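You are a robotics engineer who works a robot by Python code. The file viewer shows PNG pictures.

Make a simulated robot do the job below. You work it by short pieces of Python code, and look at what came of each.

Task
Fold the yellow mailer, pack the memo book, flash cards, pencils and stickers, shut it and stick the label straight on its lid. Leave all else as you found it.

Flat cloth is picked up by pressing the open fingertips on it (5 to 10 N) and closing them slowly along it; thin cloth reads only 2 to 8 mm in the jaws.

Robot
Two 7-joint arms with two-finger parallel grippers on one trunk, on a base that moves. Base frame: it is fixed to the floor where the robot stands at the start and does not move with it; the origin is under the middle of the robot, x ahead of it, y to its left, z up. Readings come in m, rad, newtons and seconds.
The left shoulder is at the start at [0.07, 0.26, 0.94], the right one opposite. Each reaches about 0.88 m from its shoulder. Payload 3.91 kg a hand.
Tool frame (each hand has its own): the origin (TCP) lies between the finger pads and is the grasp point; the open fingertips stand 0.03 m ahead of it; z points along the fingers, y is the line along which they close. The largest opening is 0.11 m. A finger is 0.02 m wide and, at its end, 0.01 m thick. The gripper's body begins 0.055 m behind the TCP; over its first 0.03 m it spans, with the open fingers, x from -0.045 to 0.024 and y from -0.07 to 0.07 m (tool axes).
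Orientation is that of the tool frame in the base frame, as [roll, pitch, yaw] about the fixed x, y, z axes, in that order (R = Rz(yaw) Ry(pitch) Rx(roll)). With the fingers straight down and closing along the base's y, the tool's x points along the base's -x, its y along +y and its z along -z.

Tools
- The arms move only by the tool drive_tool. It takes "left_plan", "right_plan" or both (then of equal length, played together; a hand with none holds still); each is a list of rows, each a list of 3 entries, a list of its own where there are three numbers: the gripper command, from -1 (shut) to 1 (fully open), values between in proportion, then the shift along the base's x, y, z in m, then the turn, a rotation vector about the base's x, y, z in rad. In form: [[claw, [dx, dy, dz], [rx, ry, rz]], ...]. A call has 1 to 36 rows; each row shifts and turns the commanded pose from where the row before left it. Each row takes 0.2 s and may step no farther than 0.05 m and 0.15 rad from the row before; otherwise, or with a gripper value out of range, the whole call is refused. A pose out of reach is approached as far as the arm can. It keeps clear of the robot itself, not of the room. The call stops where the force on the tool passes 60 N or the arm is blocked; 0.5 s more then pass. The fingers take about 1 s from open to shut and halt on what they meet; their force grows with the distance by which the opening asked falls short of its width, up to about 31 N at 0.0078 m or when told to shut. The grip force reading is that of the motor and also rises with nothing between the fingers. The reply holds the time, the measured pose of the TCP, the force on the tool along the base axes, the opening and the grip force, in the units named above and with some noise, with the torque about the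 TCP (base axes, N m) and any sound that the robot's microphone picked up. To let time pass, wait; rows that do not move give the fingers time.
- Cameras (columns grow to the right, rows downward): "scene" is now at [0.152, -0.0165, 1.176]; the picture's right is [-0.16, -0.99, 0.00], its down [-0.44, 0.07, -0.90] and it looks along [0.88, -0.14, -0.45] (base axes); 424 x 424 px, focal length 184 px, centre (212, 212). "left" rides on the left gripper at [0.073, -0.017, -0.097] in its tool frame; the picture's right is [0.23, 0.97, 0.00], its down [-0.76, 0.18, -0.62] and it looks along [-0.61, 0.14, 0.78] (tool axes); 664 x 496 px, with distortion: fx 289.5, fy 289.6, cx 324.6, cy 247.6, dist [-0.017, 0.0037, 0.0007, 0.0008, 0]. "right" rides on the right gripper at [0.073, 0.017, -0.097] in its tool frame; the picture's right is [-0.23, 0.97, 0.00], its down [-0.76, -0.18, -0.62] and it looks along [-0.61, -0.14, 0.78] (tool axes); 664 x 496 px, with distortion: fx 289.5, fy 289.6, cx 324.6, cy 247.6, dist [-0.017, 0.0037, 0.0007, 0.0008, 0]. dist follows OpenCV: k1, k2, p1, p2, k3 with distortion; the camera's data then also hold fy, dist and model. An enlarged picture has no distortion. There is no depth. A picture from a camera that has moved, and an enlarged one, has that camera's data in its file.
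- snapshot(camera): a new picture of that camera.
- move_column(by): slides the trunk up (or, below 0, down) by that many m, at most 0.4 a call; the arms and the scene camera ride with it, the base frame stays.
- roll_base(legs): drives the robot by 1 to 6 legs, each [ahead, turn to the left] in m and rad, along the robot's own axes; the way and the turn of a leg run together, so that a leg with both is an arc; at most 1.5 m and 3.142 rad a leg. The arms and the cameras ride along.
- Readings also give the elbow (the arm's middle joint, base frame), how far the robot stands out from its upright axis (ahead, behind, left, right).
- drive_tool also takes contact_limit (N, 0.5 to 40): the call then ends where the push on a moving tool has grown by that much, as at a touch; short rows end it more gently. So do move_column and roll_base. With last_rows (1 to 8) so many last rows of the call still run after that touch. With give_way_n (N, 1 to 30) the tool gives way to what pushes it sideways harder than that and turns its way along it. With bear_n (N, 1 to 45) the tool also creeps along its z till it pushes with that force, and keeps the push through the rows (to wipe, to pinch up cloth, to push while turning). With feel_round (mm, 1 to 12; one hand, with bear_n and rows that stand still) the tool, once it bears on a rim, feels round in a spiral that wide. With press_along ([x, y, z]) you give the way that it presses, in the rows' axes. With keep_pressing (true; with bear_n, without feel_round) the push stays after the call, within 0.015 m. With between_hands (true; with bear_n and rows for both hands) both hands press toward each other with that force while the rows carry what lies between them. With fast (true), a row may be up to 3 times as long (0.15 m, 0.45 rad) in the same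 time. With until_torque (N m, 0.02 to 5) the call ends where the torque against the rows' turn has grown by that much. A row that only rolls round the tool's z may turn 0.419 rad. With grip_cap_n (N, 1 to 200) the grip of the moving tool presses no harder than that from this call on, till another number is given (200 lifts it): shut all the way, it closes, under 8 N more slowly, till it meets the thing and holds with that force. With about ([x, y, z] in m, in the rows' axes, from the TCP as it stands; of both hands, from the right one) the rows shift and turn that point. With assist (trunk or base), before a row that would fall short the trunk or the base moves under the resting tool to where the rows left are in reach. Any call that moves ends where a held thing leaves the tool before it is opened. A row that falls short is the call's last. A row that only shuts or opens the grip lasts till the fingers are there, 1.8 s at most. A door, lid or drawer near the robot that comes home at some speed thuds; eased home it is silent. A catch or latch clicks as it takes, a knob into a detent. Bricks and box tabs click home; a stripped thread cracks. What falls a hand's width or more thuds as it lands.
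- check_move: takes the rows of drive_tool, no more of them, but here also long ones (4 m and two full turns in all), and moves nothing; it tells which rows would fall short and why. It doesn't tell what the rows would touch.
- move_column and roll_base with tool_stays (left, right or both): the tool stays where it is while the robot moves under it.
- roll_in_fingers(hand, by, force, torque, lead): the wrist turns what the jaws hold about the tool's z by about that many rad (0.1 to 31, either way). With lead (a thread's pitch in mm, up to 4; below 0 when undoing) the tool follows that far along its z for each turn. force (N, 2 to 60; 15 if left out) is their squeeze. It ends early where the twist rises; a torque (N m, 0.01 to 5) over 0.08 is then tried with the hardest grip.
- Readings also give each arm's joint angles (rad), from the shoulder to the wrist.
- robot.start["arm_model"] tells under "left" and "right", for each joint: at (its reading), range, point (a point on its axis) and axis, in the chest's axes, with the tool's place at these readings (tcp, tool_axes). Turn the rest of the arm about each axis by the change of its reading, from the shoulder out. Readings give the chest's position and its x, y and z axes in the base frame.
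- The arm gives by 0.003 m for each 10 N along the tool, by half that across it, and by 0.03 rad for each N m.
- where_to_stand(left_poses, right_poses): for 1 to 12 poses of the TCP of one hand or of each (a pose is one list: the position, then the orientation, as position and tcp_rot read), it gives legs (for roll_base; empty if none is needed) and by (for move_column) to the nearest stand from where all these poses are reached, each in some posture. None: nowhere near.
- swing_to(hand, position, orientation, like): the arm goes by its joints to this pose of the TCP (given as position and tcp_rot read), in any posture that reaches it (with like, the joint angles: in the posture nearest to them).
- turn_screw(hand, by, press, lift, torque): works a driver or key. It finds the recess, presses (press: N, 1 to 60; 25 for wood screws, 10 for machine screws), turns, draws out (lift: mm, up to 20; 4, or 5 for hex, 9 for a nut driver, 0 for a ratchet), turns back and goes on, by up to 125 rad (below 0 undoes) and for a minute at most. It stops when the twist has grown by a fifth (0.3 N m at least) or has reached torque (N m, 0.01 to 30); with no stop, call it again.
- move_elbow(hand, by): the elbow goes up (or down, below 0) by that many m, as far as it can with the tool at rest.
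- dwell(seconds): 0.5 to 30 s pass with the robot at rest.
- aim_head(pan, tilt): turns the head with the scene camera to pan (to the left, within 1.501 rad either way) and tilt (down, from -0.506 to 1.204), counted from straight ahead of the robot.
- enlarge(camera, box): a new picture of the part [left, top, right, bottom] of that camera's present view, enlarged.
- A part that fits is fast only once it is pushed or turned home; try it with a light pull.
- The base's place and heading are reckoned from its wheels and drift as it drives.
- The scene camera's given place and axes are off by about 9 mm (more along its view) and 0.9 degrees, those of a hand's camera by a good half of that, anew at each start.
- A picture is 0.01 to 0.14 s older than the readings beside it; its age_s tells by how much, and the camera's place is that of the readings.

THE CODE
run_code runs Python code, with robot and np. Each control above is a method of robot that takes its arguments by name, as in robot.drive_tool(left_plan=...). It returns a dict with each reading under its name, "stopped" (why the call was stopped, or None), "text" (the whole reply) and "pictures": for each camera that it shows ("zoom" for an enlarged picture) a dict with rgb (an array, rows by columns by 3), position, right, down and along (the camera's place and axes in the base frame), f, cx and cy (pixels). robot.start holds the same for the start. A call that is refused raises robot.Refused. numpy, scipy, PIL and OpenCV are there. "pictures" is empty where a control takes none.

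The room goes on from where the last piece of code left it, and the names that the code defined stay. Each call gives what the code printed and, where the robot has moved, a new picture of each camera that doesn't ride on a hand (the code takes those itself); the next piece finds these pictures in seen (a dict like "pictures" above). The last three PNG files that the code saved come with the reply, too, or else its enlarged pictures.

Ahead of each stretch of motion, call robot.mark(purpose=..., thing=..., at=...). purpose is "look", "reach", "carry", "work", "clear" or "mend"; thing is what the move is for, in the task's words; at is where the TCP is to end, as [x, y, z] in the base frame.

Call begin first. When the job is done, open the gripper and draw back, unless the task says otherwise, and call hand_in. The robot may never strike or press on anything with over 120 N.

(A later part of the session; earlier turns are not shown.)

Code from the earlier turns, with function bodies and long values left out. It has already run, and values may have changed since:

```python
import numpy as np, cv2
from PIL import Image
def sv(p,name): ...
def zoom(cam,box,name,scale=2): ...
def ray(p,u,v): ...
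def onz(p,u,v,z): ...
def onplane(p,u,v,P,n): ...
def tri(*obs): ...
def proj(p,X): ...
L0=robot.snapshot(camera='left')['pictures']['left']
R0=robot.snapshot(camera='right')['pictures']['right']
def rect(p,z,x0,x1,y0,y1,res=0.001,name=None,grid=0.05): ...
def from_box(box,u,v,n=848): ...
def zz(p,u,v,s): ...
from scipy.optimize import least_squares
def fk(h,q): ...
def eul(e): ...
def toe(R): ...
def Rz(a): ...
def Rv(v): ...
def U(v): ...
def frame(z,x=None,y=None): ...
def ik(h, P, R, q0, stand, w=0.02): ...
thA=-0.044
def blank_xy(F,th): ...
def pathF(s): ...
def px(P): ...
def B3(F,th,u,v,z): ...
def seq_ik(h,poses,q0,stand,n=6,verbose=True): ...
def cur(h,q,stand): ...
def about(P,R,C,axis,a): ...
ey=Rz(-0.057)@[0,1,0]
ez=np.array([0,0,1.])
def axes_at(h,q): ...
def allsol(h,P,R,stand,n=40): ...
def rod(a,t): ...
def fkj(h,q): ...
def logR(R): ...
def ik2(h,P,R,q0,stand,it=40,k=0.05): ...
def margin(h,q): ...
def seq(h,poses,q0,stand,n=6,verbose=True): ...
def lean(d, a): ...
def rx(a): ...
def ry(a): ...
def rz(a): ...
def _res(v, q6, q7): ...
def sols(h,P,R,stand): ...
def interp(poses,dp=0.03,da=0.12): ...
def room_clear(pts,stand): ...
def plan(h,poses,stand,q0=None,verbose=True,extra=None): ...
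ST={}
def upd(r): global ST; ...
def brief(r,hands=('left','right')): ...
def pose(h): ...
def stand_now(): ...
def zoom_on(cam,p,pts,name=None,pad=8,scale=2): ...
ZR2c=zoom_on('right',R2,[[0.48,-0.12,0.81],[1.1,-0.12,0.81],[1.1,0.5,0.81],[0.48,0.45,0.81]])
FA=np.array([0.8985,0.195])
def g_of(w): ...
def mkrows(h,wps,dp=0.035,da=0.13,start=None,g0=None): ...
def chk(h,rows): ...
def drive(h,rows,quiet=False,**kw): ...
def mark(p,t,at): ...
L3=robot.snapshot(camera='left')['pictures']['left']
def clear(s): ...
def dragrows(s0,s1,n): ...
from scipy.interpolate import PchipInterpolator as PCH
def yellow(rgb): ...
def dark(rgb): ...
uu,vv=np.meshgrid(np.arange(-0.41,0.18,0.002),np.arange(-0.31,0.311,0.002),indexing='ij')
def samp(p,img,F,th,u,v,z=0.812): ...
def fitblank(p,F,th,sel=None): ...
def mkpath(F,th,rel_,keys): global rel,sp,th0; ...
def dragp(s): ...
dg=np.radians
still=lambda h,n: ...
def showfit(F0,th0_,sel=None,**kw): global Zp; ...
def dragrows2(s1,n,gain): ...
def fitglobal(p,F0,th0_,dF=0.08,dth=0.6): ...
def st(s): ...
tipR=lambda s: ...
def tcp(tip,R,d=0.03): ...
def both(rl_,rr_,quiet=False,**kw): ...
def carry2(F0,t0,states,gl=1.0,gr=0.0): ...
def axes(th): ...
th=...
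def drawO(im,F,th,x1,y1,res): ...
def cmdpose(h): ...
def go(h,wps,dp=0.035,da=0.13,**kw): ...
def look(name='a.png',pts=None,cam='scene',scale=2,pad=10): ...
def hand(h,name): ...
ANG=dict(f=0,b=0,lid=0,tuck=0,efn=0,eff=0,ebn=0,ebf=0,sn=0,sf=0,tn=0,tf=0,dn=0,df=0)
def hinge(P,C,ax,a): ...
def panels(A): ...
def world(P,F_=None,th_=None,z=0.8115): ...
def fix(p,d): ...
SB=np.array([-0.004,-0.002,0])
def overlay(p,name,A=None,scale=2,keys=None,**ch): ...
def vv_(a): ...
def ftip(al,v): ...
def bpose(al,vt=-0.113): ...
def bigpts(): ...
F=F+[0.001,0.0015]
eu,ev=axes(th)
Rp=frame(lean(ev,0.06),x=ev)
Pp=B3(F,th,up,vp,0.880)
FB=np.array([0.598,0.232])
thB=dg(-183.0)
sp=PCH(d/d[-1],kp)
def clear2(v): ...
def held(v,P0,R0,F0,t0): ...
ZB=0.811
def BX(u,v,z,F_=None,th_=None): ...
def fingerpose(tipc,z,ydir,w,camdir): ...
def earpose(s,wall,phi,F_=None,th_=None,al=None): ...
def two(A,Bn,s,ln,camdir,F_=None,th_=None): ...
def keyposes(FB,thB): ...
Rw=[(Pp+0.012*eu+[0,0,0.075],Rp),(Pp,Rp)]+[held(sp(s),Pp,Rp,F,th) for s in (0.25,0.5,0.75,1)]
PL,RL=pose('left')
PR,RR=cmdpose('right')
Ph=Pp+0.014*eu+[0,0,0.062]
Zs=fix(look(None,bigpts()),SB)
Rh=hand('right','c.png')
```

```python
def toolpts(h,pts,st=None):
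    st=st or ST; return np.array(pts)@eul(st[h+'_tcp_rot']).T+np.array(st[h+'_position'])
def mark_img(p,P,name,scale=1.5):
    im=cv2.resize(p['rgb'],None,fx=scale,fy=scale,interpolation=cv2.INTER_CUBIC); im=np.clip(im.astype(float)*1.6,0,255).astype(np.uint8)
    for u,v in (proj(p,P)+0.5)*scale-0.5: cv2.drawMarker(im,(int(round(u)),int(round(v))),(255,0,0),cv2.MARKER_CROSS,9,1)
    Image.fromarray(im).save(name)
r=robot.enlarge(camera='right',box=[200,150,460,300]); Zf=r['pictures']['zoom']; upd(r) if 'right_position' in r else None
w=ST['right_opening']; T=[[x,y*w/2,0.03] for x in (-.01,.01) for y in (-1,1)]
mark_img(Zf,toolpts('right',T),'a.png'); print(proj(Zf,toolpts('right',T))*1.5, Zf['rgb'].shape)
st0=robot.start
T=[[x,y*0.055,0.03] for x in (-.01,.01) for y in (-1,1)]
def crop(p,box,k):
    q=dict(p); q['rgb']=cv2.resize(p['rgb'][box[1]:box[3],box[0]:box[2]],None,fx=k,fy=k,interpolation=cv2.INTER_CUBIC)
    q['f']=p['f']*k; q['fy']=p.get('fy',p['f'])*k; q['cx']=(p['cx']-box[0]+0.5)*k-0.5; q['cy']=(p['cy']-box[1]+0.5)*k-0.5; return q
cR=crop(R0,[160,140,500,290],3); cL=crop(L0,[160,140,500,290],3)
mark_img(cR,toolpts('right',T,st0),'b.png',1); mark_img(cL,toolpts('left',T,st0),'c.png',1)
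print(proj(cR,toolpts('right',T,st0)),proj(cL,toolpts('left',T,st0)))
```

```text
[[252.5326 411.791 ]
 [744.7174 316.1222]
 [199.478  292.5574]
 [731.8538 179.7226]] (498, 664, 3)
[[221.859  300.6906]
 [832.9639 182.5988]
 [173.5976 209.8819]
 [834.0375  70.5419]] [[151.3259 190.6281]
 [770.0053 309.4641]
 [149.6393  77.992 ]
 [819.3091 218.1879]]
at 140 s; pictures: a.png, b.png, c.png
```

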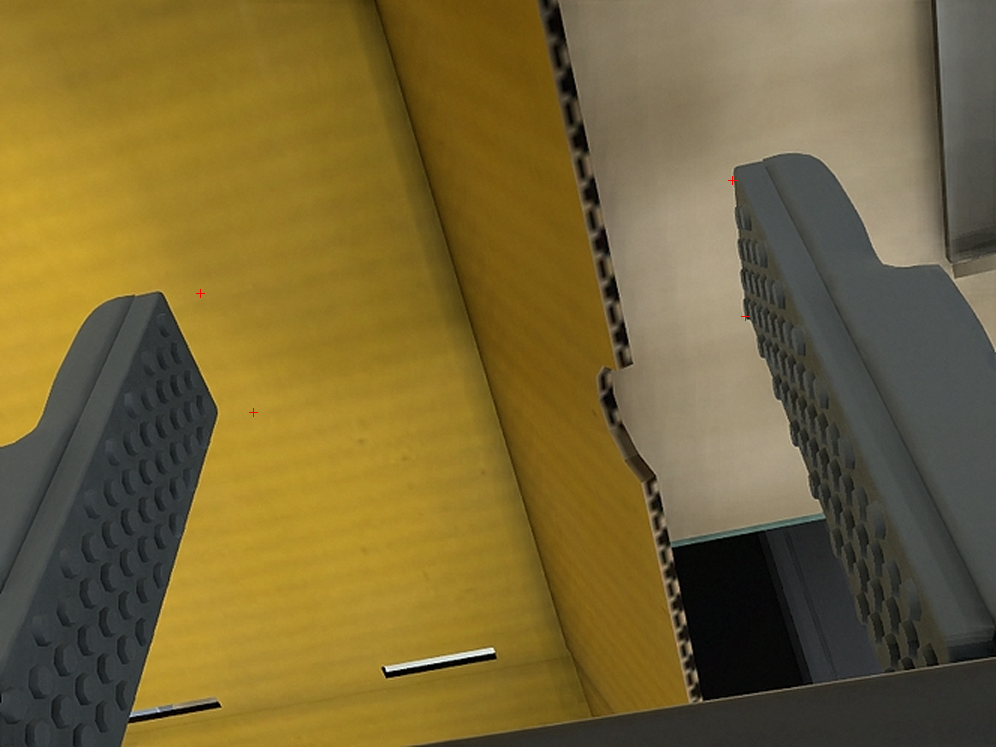

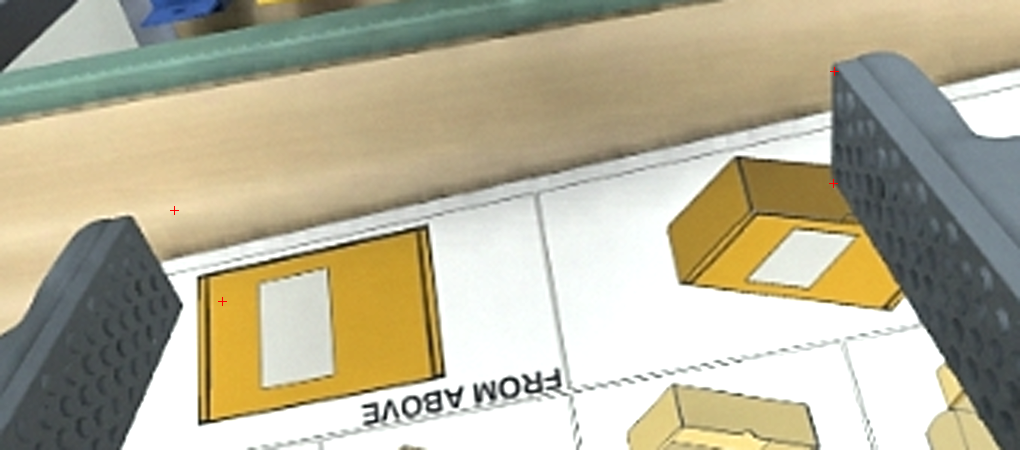

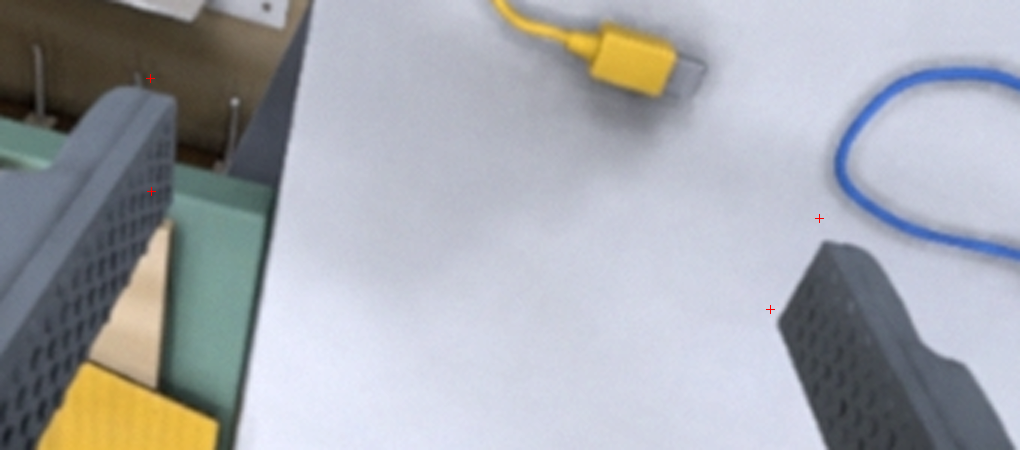

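```python
def adj(p,x):
    B=np.stack([p['right'],p['down'],p['along']],1).astype(float); q=dict(p)
    q['position']=np.array(p['position'])+B@x[:3]; B2=B@Rv(x[3:6]); q['right'],q['down'],q['along']=B2.T
    return q
obsR=[(Zf,toolpts('right',[[.01,-w/2,.03],[-.01,-w/2,.03],[.01,w/2,.03],[-.01,w/2,.03]]),(np.array([[160,291],[218,410],[733,167],[745,312]])+.5)/1.5-.5,1.5),
      (cR,toolpts('right',[[.01,-.055,.03],[-.01,-.055,.03],[.01,.055,.03],[-.01,.055,.03]],st0),np.array([[132,216],[182,305],[833,63],[833,178]]),2)]
obsL=[(cL,toolpts('left',[[.01,-.055,.03],[-.01,-.055,.03],[.01,.055,.03],[-.01,.055,.03]],st0),np.array([[175,96],[172,205],[826,241],[777,323]]),2)]
CAL={}
for h,obs in (('right',obsR),('left',obsL)):
    f=lambda x:np.r_[np.concatenate([((proj(adj(p,x),P)-uv)/s).ravel() for p,P,uv,s in obs]),x[:3]/0.005,x[3:]/0.007]
    s=least_squares(f,np.zeros(6),x_scale=0.005); CAL[h]=s.x; print(h,s.x,np.round(s.fun,1))
Rc=adj(Rh,CAL['right'])
for uv in [(161,129),(324,73),(472,451)]:
    P=onz(Rc,uv[0]/1.5,uv[1]/1.5,0.812); print(P,Rz(-th)[:2,:2]@(P[:2]-F))
im=rect(adj(ZR2c,CAL['right']),0.812,0.44,1.12,-0.15,0.55,0.0007); drawO(im,FA,thA,1.12,0.55,0.0007); Image.fromarray(im).save('a.png')
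im=rect(adj(L3,CAL['left']),0.812,0.55,1.05,-0.05,0.5,0.0006); drawO(im,FA,thA,1.05,0.5,0.0006); Image.fromarray(im).save('b.png')
print('A by right far',fitblank(adj(ZR2c,CAL['right']),FA,thA),'raw',fitblank(ZR2c,FA,thA))
print('A by left near',fitblank(adj(L3,CAL['left']),FA,thA,sel=uu<-0.08),'raw',fitblank(L3,FA,thA,sel=uu<-0.08),FA,thA)
```

```text
right [ 0.0003 -0.0014  0.0089 -0.003   0.0172  0.0045] [-0.8 -0.4 -0.4  3.1 -2.9  0.7 -2.5  0.9  0.8 -3.3  2.8  0.4  2.7 -1.8  1.3  0.4  0.1 -0.3  1.8 -0.4  2.5  0.6]
left [-0.0026 -0.0025 -0.0032 -0.0001  0.0019 -0.0087] [-0.4  0.3  0.5  0.1  0.1 -1.6 -0.2  1.2 -0.5 -0.5 -0.6 -0.   0.3 -1.2]
[0.7243 0.1293 0.812 ] [-0.0379  0.1198]
[0.7195 0.0484 0.812 ] [0.0431 0.1218]
[0.4902 0.0612 0.812 ] [ 0.0495 -0.1077]
A by right far (array([0.896 , 0.1977]), np.float64(-0.05112674252105931)) raw (array([0.8913, 0.1844]), np.float64(-0.050881502550611746))
A by left near (array([0.8979, 0.1904]), np.float64(-0.0521740758633049)) raw (array([0.9003, 0.193 ]), np.float64(-0.059494057395760906)) [0.8985 0.195 ] -0.044
at 140 s; pictures: a.png, b.png
```

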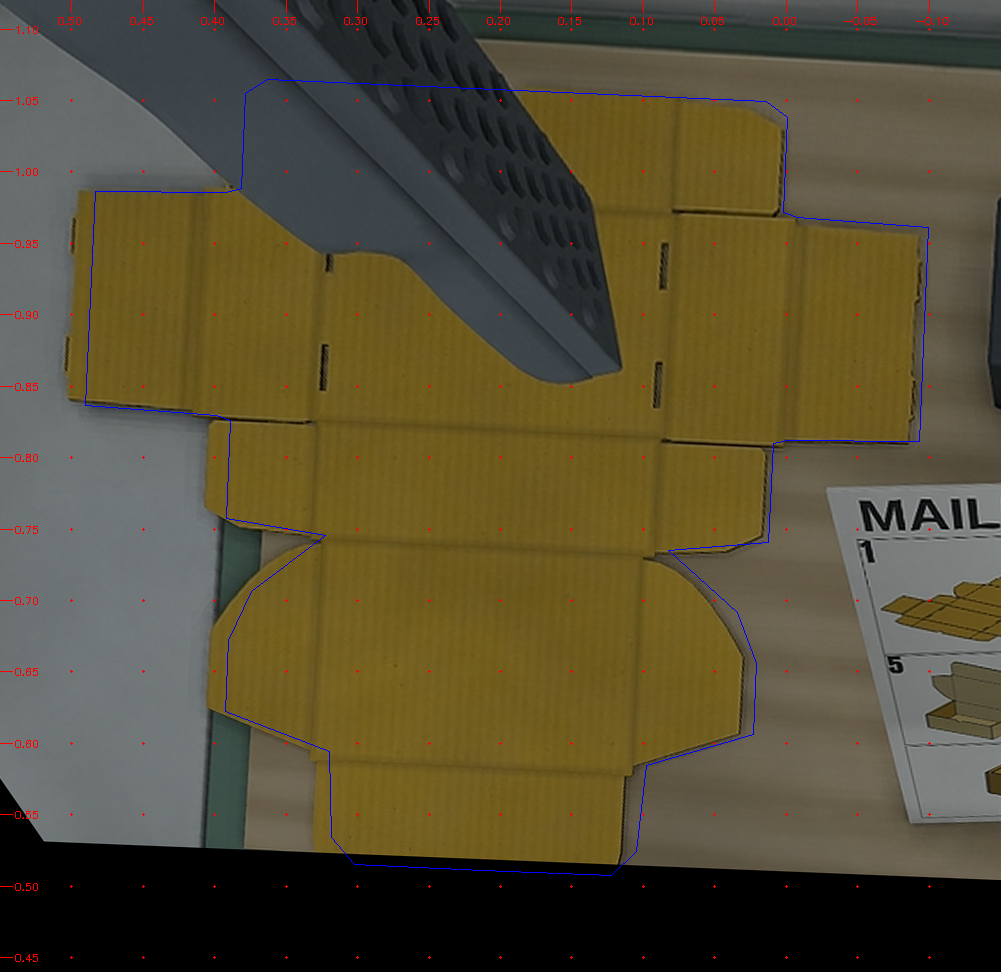

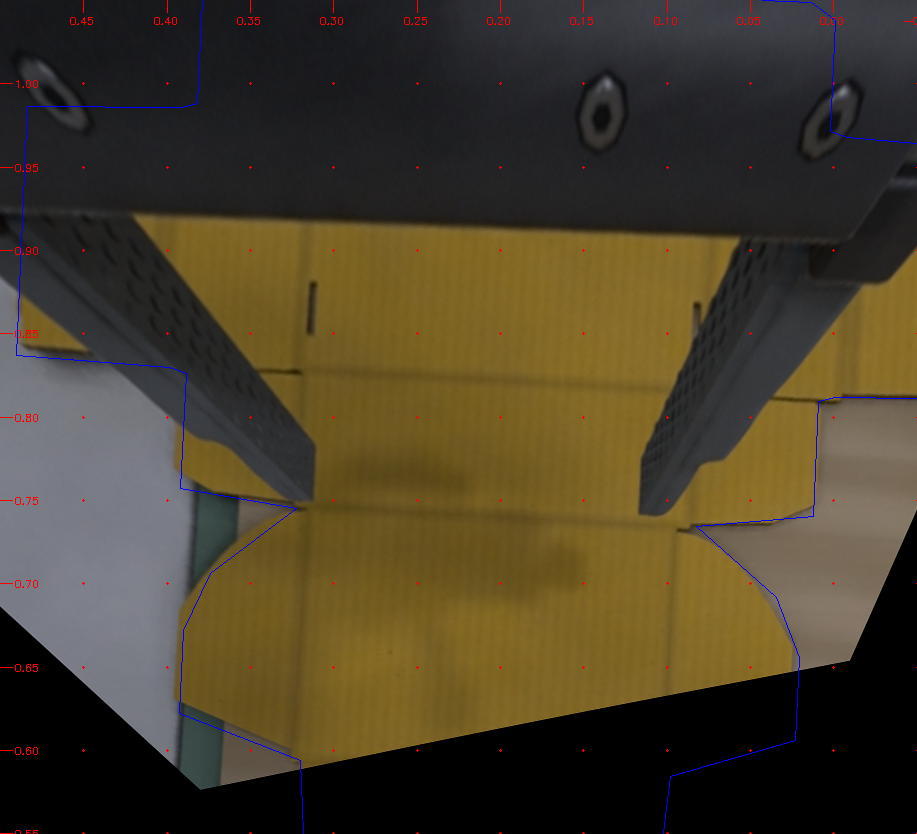

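```python
def corners(w,g,hw,zt): return [[hw,-w/2-g,zt],[-hw,-w/2-g,zt],[hw,w/2+g,zt],[-hw,w/2+g,zt]]
STf=dict(ST)
# slots and corners of the flat blank, picked in the far right-hand view and in the near left-hand view (through their rectified pictures)
def back(p,cal,x1,y1,res,pix): return proj(adj(p,cal),np.array([[x1-r_*res,y1-c_*res,0.812] for c_,r_ in pix]))
farpix=back(ZR2c,CAL['right'],1.12,0.55,0.0007,[(324,367),(658,385),(664,266)])
nearpix=back(L3,CAL['left'],1.05,0.5,0.0006,[(312,308)])
scenepts=np.array([[1.12-r_*0.0007,0.55-c_*0.0007,0.812] for c_,r_ in [(331,362),(663,379),(670,260)]]); print(scenepts,np.linalg.norm(scenepts[0]-scenepts[1]),np.linalg.norm(scenepts[2]-scenepts[1]))
def f(x):
    xr,xl,g,hw,zt,d=x[:6],x[6:12],x[12],x[13],x[14],x[15:18]
    Pw=(scenepts-scenepts.mean(0))@Rz(d[2]).T+scenepts.mean(0)+[d[0],d[1],0]
    return np.r_[((proj(adj(Zf,xr),toolpts('right',corners(w,g,hw,zt),STf))-obsR[0][2])/2).ravel(),((proj(adj(cR,xr),toolpts('right',corners(.11,g,hw,zt),st0))-obsR[1][2])/2).ravel(),
      ((proj(adj(cL,xl),toolpts('left',corners(.11,g,hw,zt),st0))-obsL[0][2])/2).ravel(),((proj(adj(ZR2c,xr),Pw)-farpix)/1.5).ravel(),((proj(adj(L3,xl),Pw[:1])-nearpix)/1.5).ravel(),
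      xr[:3]/.005,xr[3:]/.007,xl[:3]/.005,xl[3:]/.007,g/.002,(hw-.01)/.001,(zt-.03)/.0007,d[:2]/.005,d[2]/.01]
s=least_squares(f,np.r_[np.zeros(13),.01,.03,0,0,0],x_scale=0.005); x=s.x; print(x[:6],x[6:12],x[12:]); print(np.round(s.fun,1))
CAL={'right':x[:6],'left':x[6:12]}; SB=np.array([x[15],x[16],0])
Rc=adj(Rh,CAL['right'])
for uv in [(161,129),(324,73),(472,451)]:
    P=onz(Rc,uv[0]/1.5,uv[1]/1.5,0.812); print(P,Rz(-th)[:2,:2]@(P[:2]-F))
Zs=fix(look(None,bigpts()),SB)
for uv in [(386,548),(462,583)]:
    P=onz(Zs,uv[0]/2-.25,uv[1]/2-.25,0.812); print(P,Rz(-th)[:2,:2]@(P[:2]-F))
def hand(h,name=None,**kw):
    p=adj(robot.snapshot(camera=h)['pictures'][h],CAL[h])
    if name: overlay(p,name,scale=1.5,**kw)
    return p
def hzoom(h,box): return adj_zoom(robot.enlarge(camera=h,box=box)['pictures']['zoom'],h)
adj_zoom=lambda z,h: adj(z,CAL[h])
```

```text
[[0.8666 0.3183 0.812 ]
 [0.8547 0.0859 0.812 ]
 [0.938  0.081  0.812 ]] 0.23270446923082505 0.0834439931930394
[ 0.0021 -0.0013  0.0057 -0.0054  0.0064  0.0036] [-0.0032 -0.0017 -0.0062  0.0021  0.0052 -0.0082] [ 0.0012  0.0098  0.0299 -0.0018 -0.0033 -0.0029]
[-1.8  1.1 -1.9  1.8 -1.9  1.4 -1.5 -0.3  1.2 -2.   2.4 -0.4  1.7 -0.6  0.8 -0.5 -0.5  1.1  0.2 -0.9 -0.2 -0.8  0.4  0.5 -0.   0.  -0.   0.3 -0.2
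  0.2  0.5 -0.1  0.4 -0.3  1.1 -0.8  0.9  0.5 -0.6 -0.3 -1.2  0.3  0.7 -1.2  0.6 -0.2 -0.1 -0.4 -0.7 -0.3]
[0.7268 0.1316 0.812 ] [-0.0404  0.1221]
[0.7214 0.049  0.812 ] [0.0423 0.1236]
[0.4887 0.0633 0.812 ] [ 0.0475 -0.1094]
[0.4935 0.1461 0.812 ] [-0.0354 -0.1115]
[0.4882 0.0635 0.812 ] [ 0.0473 -0.11  ]
at 140 s; pictures: 198_zoom.png
```

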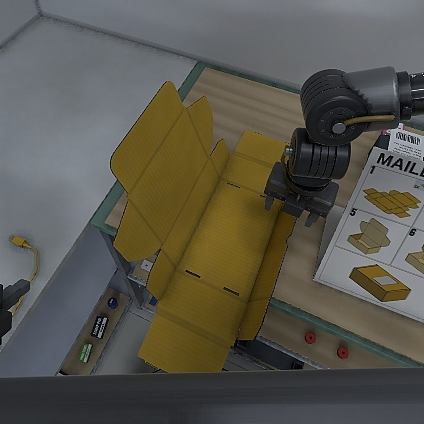

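```python
F=F+0.0035*eu[:2]+0.006*ev[:2]; th=th+0.021; eu,ev=axes(th); ANG['f']=65
SB=np.array([-0.0018,-0.0033,0])
Rp=frame(lean(ev,0.06),x=ev); Pp=B3(F,th,0.080,0.045,0.879)
mark('reach','yellow mailer',Pp)
go('right',[(Pp+0.016*eu+[0,0,0.035],Rp),(Pp+0.012*eu,Rp)],dp=0.015,quiet=True)
drive('right',mkrows('right',[(Pp,Rp,-1,6)])+still('right',0)+[[-1,[0,0,0],[0,0,0]]]*3)
Zs=fix(look(None,bigpts()),SB); ANG['f']=90; overlay(Zs,'a.png'); Rh=hand('right','c.png')
```

```text
t=143.5 stopped=None
 right p=[0.6487 0.0147 0.8811] e=[-3.14  -0.058 -0.061] F=[-0.4, -1.1, 3.1] T=[-0.01, -0.01, 0.01] open=0.0024 gf=31.4
   q=[ 1.3   0.44 -1.94  1.71 -1.13 -0.37  0.13] elbow=[ 0.68 -0.19  1.25]
 chest z 1.355 base [0.1464, 0.0181, 0.387] | right joints allow a turn about the tool's z of: [2.967, -3.316]
at 144 s; pictures: scene, a.png, c.png
```

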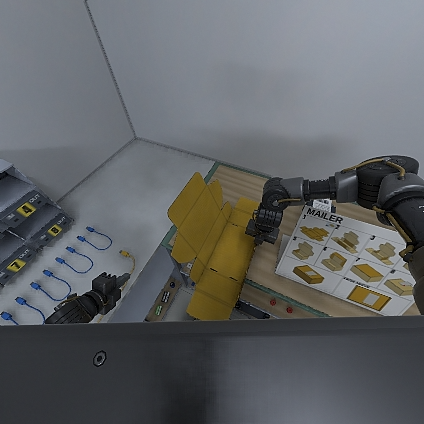

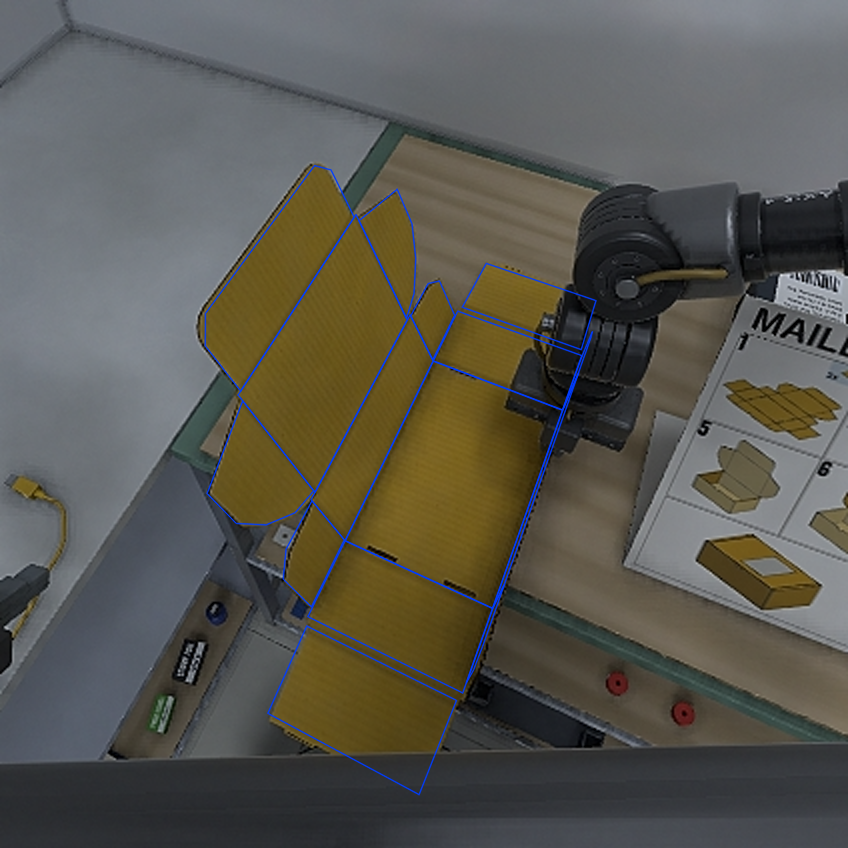

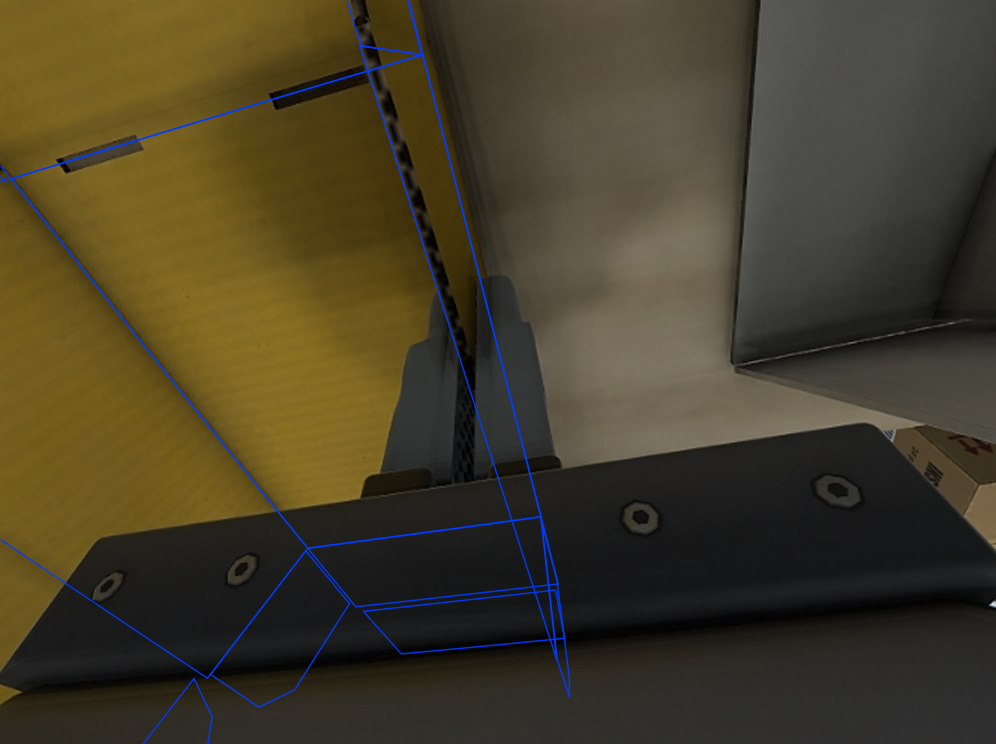

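```python
F=F+0.002*ev[:2]; eu,ev=axes(th)
FB=np.array([0.600,0.230]); thB=dg(-182.0)
kp=np.array([[*F,th],[0.625,0.17,th-dg(10)],[0.648,0.224,th-dg(34)],[0.638,0.238,th-dg(62)],[*FB,thB]]); d=np.r_[0,np.cumsum(np.linalg.norm(np.diff(kp,axis=0)*[1,1,0.2],axis=1))]; sp=PCH(d/d[-1],kp)
print(np.array([clear2(sp(s)) for s in np.linspace(0,1,21)])[:,3:].min(0))
PR,RR=pose('right')
w=[held(sp(s),PR,RR,F,th) for s in np.linspace(0,1,25)[1:]]
rows=mkrows('right',w)
if 'every row' in chk('right',rows):
    mark('carry','yellow mailer',w[-1][0])
    r=drive('right',rows,contact_limit=12)
    if not r['stopped']: F,th=FB.copy(),thB; eu,ev=axes(th)
Zs=fix(look(None,bigpts()),SB); overlay(Zs,'a.png'); Rh=hand('right','c.png'); Lh=hand('left','b.png')
```

```text
[0.03  0.034 0.088]
check right 24 : every row is in reach
t=154.1 stopped=None
 right p=[0.5193 0.1883 0.8814] e=[-3.139 -0.064 -1.604] F=[2.3, -0.7, 6.9] T=[-0.07, -0.18, 0.06] open=0.0024 gf=31.0
   q=[ 1.28 -0.13 -1.96  1.44 -1.25 -0.22  2.02] elbow=[0.61 0.01 1.24]
 chest z 1.355 base [0.1464, 0.0181, 0.387] | right joints allow a turn about the tool's z of: [1.047, -5.236]
at 154 s; pictures: scene, a.png, c.png, b.png
```

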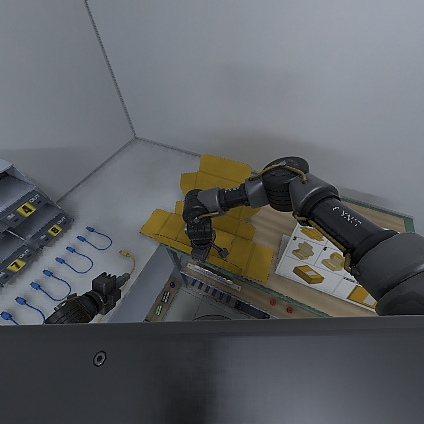

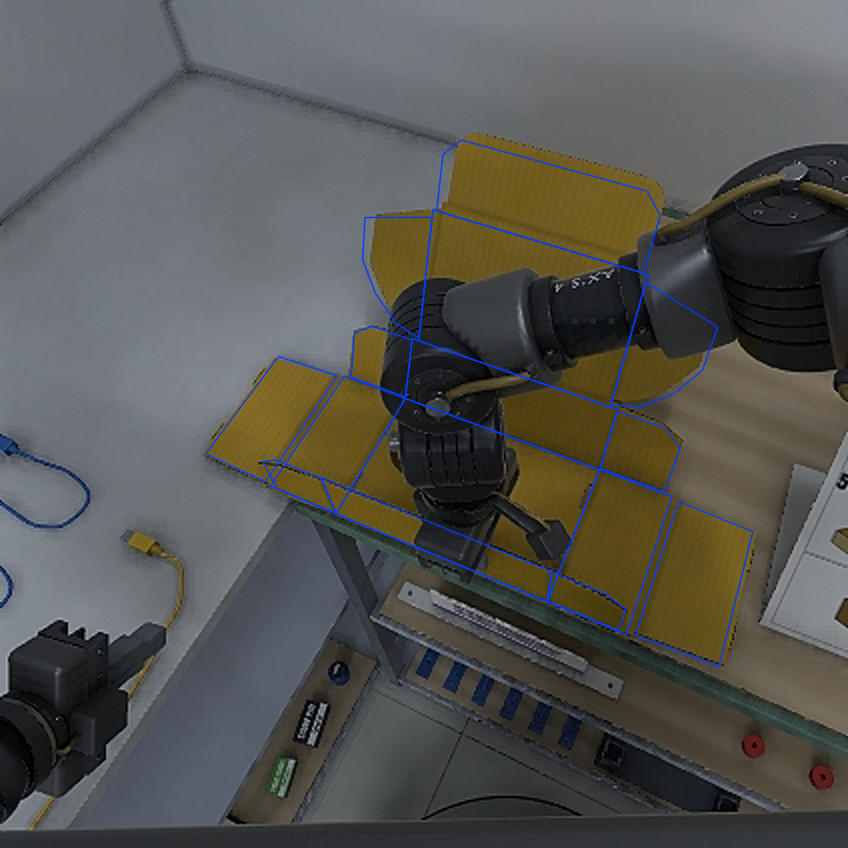

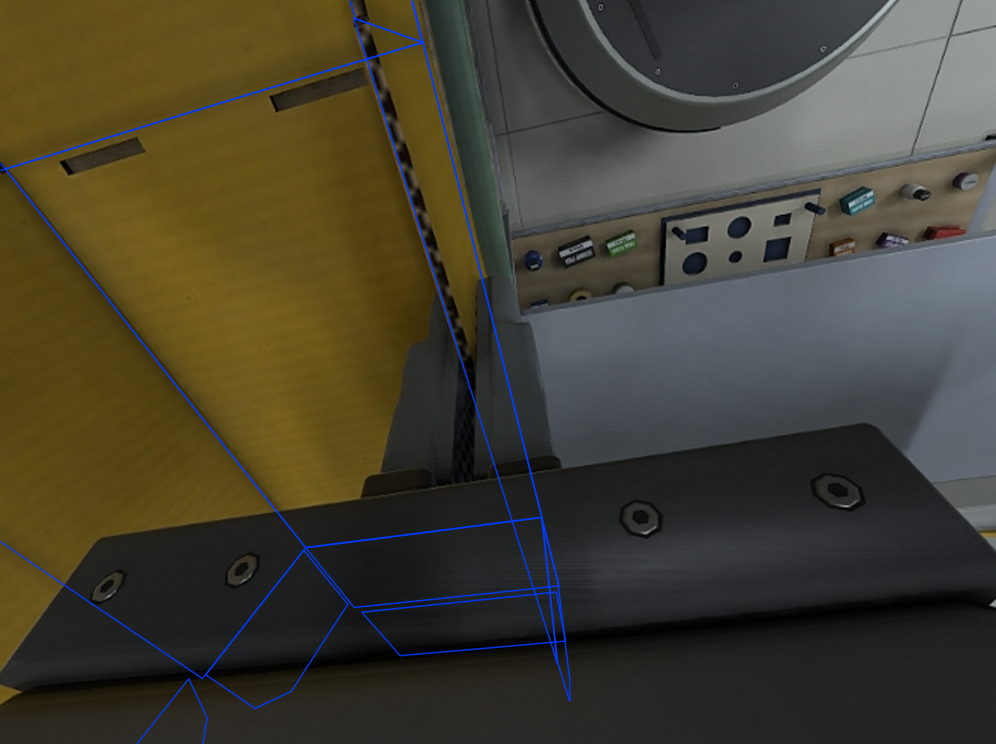

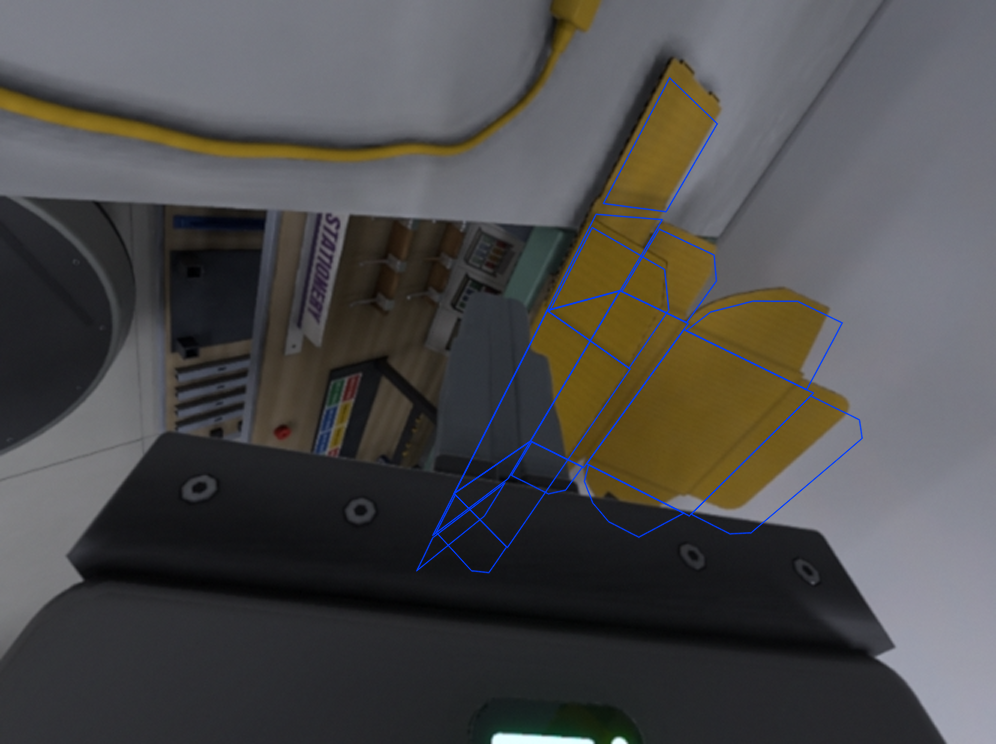

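```python
ANG['b']=62
def earpose(s,wall,phi,al=None,se=0.056):
    eu_,ev_=axes(th); k=1 if wall=='f' else -1; ph=dg(phi)
    if al is None: al=ANG['f'] if wall=='f' else ANG['b']+np.interp(phi,[0,50,90,155],[0,6,1,-7])
    up_=al>84; al=dg(al); e=k*np.cos(al)*eu_+np.sin(al)*ez; m=k*np.sin(al)*eu_-np.cos(al)*ez
    d=s*ev_*np.cos(ph)-m*np.sin(ph); n=m*np.cos(ph)+s*ev_*np.sin(ph); nh=U(n*[1,1,0])
    r=np.interp(phi,[70,110],[0.074,0.028])
    c=BX(k*0.079,s*0.119,0)+r*e+se*d
    if wall=='f':
        rad=0.0015+0.011*abs(nh@eu_)+0.010*abs(nh@ev_); c=c+rad*nh; c[2]=ZB+0.04
        R=frame(lean(-s*ev_,0.25),x=s*ev_); return tcp(c,R),R,-1
    rad=0.0015+0.006*abs(nh@eu_)+0.009*abs(nh@ev_); c=c+rad*nh
    c[2]=ZB+np.interp(phi,[0,60,110,155],[0.033,0.04,0.04,0.034])
    return fingerpose(c,lean(-s*ev_,0.1),eu_,np.interp(phi,[0,30,90],[0.11,0.11,0.055]),s*ev_)
P0,R0e,g0=earpose(-1,'b',0)
pre=P0-0.045*ev-0.008*eu
w=[(np.array([0.50,0.47,0.97]),frame(lean([1,-0.3,0],0.4),x=ey),0.2),(pre+[-0.03,0,0.06],R0e,1),(pre,R0e,1,3),(P0-0.008*eu,R0e,1,3)]
rows=mkrows('left',w)
full=rows+mkrows('left',[earpose(-1,'b',p) for p in (30,60,90,120,155)],start=w[-1][:2],g0=1,dp=0.05)
if 'every row' in chk('left',full):
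    mark('reach','yellow mailer',P0)
    drive('left',rows)
Zs=fix(look(None,bigpts()),SB); overlay(Zs,'a.png'); Lh=hand('left','b.png')
```

```text
check left 22 : every row is in reach
t=158.8 stopped=None
 left p=[0.6753 0.4024 0.8755] e=[3.141 0.102 1.538] F=[-0.2, 0.4, -0.2] T=[-0.01, 0.05, 0.02] open=0.1097 gf=0.2
   q=[ 1.29  0.02 -1.98  0.52 -1.09  0.3   0.2 ] elbow=[0.46 0.4  1.24]
 chest z 1.353 base [0.1464, 0.0181, 0.387] | left joints allow a turn about the tool's z of: [3.665, -3.142]
at 159 s; pictures: scene, a.png, b.png
```

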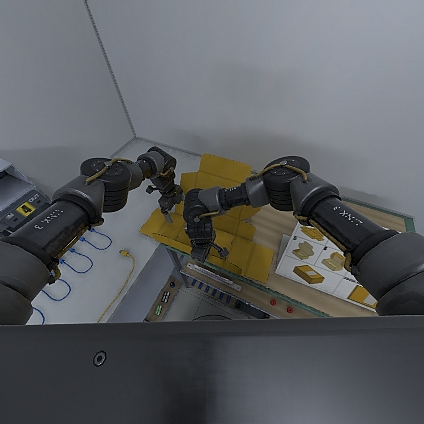

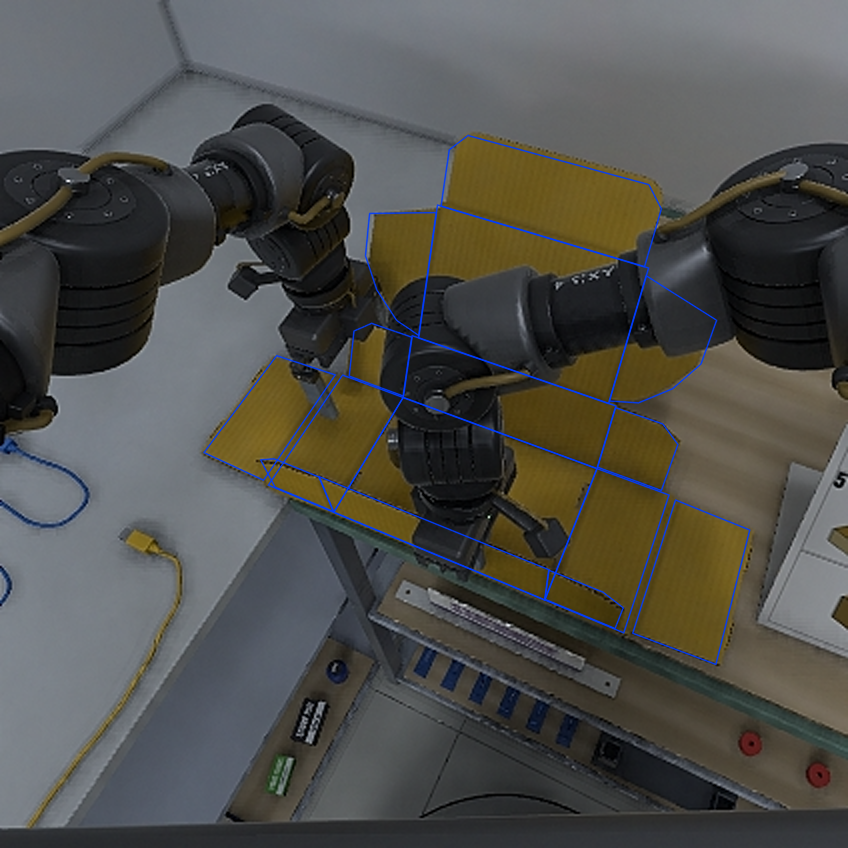

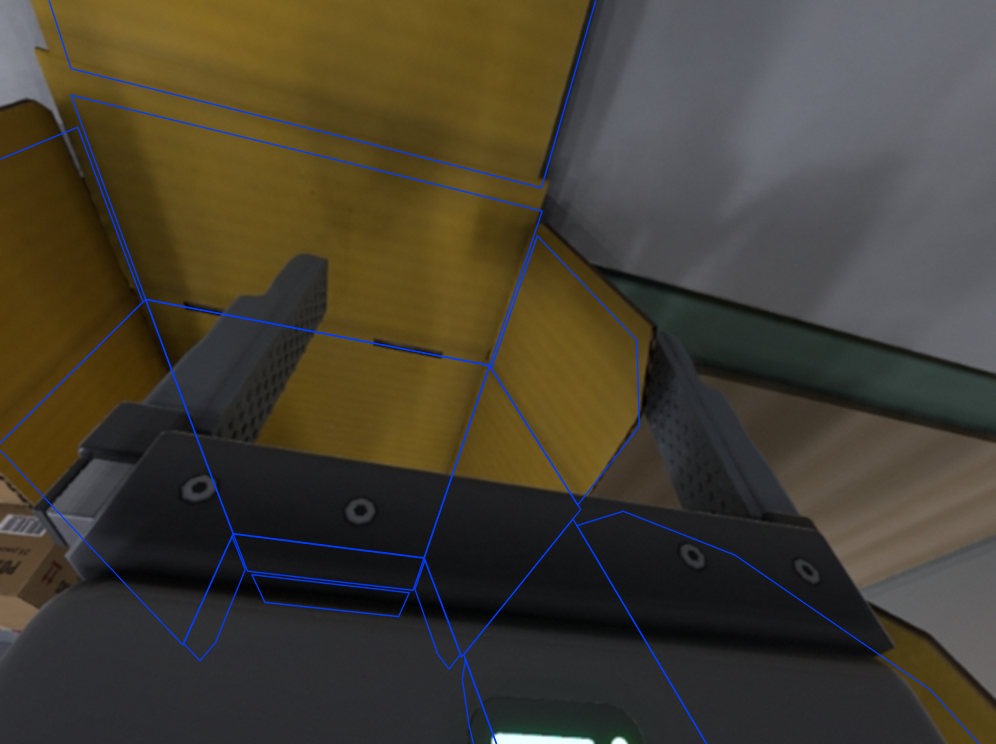

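```python
mark('work','yellow mailer',earpose(-1,'b',155)[0])
r=drive('left',mkrows('left',[earpose(-1,'b',p) for p in (0,12,24,36,48,60,72,84,96)]),contact_limit=8)
Lh=hand('left','a.png',ebn=96)
if not r['stopped']:
    r=drive('left',mkrows('left',[earpose(-1,'b',p) for p in (108,120,130,140,150,158)],start=cmdpose('left')),contact_limit=8)
Lh=hand('left','b.png',ebn=155,b=55)
Zs=fix(look(None,bigpts()),SB); overlay(Zs,'c.png',ebn=155,b=55)
```

```text
t=163.0 stopped=None
 left p=[0.6206 0.3579 0.881 ] e=[3.14  0.095 1.535] F=[0.7, 2.1, 0.6] T=[0.06, -0.01, 0.08] open=0.0548 gf=0.5
   q=[ 1.28  0.22 -1.8   1.11 -1.14 -0.04  0.47] elbow=[0.42 0.47 1.24]
 chest z 1.353 base [0.1465, 0.0181, 0.387] | left joints allow a turn about the tool's z of: [3.84, -2.793]
t=166.0 stopped=None
 left p=[0.6377 0.3037 0.8737] e=[-3.139  0.102  1.531] F=[-0.3, 1.4, -0.2] T=[0.06, -0.03, 0.02] open=0.0544 gf=0.0
   q=[ 1.26  0.09 -1.8   1.   -1.14 -0.04  0.49] elbow=[0.45 0.43 1.23]
 chest z 1.353 base [0.1464, 0.0181, 0.387] | left joints allow a turn about the tool's z of: [4.014, -2.793]
at 166 s; pictures: scene, a.png, b.png, c.png
```

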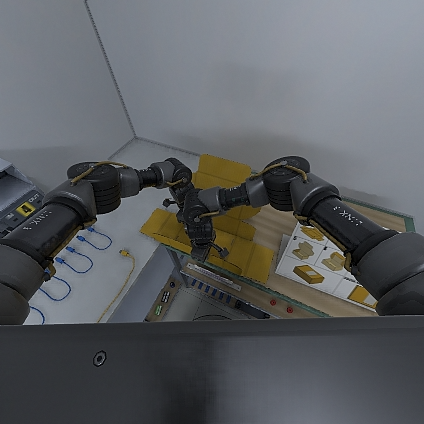

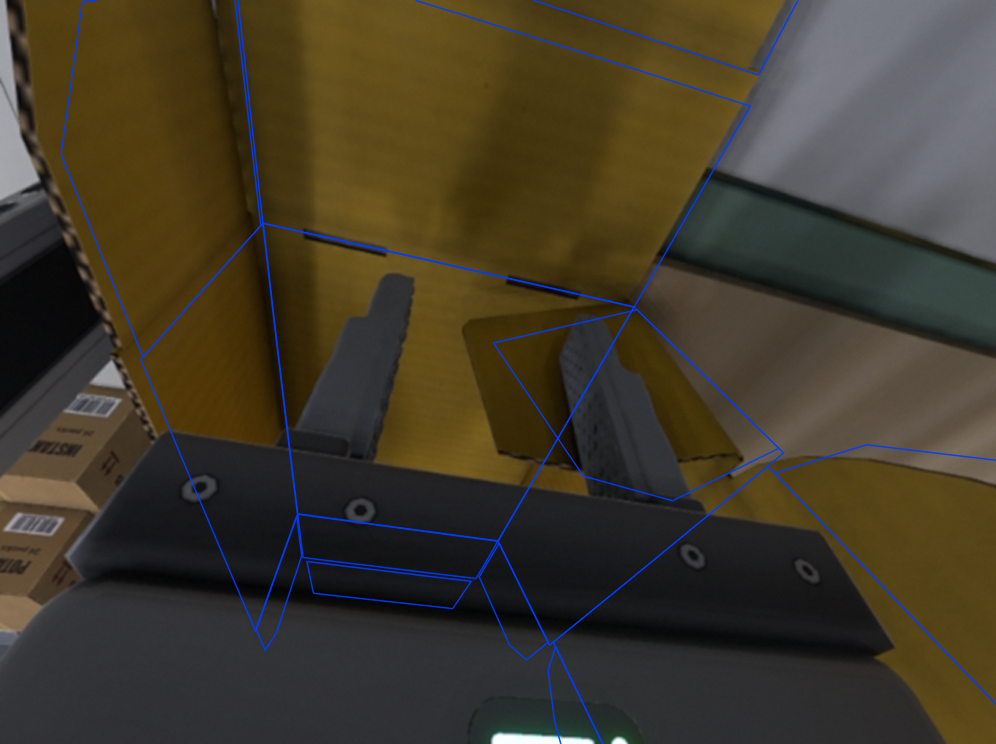

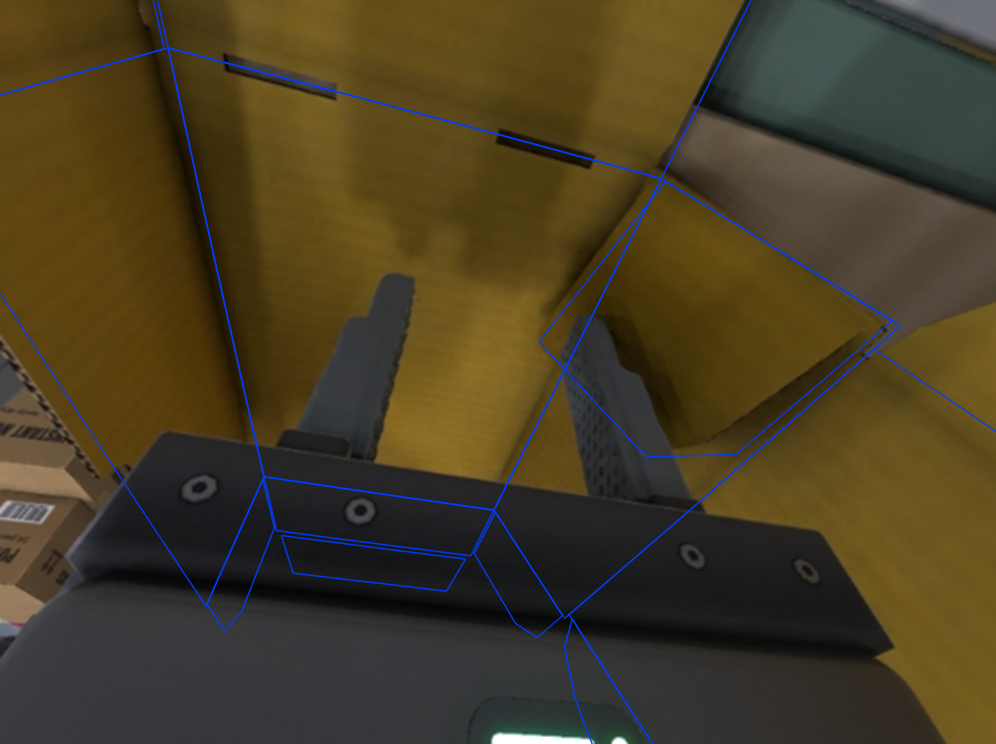

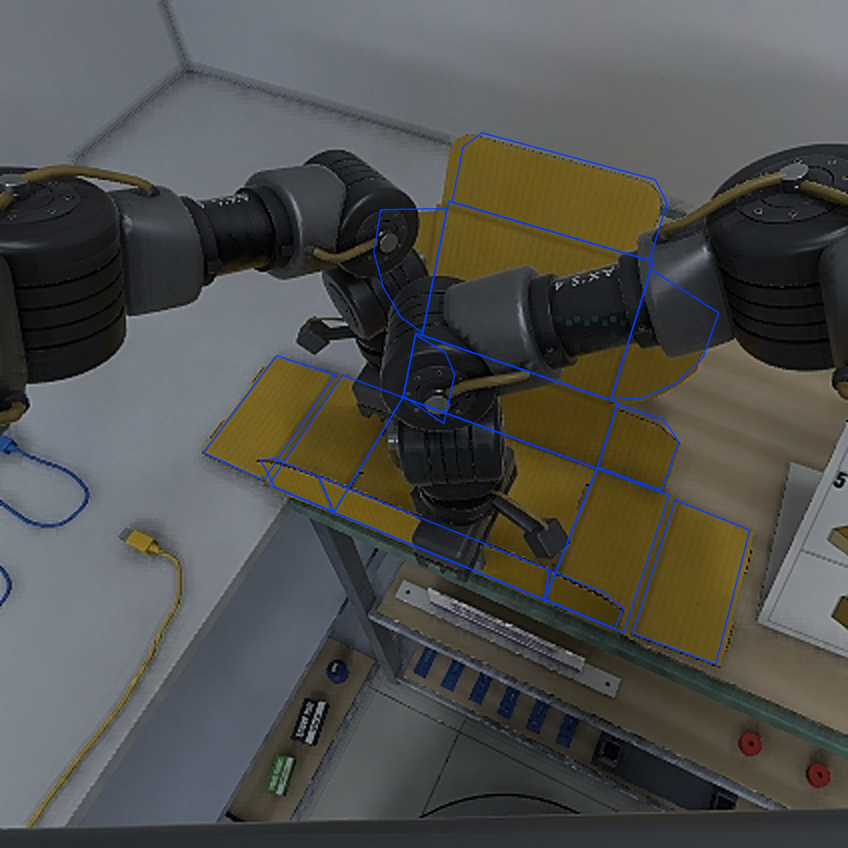

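```python
Pf0,Rf0,_=earpose(-1,'f',0)
w=[earpose(-1,'b',p) for p in (140,115,90,68)]
Pl,Rl,gl=w[-1]
w+=[(Pl+[-0.02,0.03,0.035],Rl,-0.3),(Pf0+0.0*eu-0.02*ev+[0,0,0.06],Rf0,-1,4),(Pf0+0.016*eu-0.004*ev+[0,0,0.04],Rf0,-1),(Pf0+0.008*eu,Rf0,-1,2)]
rows=mkrows('left',w,dp=0.03)
arc=[earpose(-1,'f',p) for p in (0,15,30,45,60,75,90,105,118,130,142,152,160)]
if 'every row' in chk('left',rows+mkrows('left',arc,start=w[-1][:2],g0=-1)):
    mark('reach','yellow mailer',Pf0)
    drive('left',rows)
    Lh=hand('left','a.png',ebn=80)
    mark('work','yellow mailer',arc[-1][0])
    r=drive('left',mkrows('left',arc),contact_limit=9)
    Lh=hand('left','b.png',ebn=80,efn=160)
```

```text
check left 27 : every row is in reach
t=170.0 stopped=None
 left p=[0.5078 0.4153 0.8827] e=[3.138 0.251 1.542] F=[-0.5, 0.1, -0.2] T=[-0.02, 0.02, -0.01] open=0.0000 gf=23.4
   q=[ 1.19  0.62 -1.71  1.53 -1.08 -0.06  0.44] elbow=[0.32 0.58 1.23]
 chest z 1.356 base [0.1464, 0.0181, 0.387] | left joints allow a turn about the tool's z of: [3.665, -2.618]
t=177.1 stopped=None
 left p=[0.5564 0.31   0.8786] e=[3.139 0.251 1.534] F=[0.2, 0.7, 0.2] T=[-0.03, -0.02, -0.05] open=0.0000 gf=24.2
   q=[ 1.19  0.37 -1.71  1.45 -1.1  -0.11  0.59] elbow=[0.39 0.51 1.22]
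 chest z 1.355 base [0.1464, 0.0181, 0.387] | left joints allow a turn about the tool's z of: [4.014, -2.618]
at 177 s; pictures: scene, a.png, b.png
```

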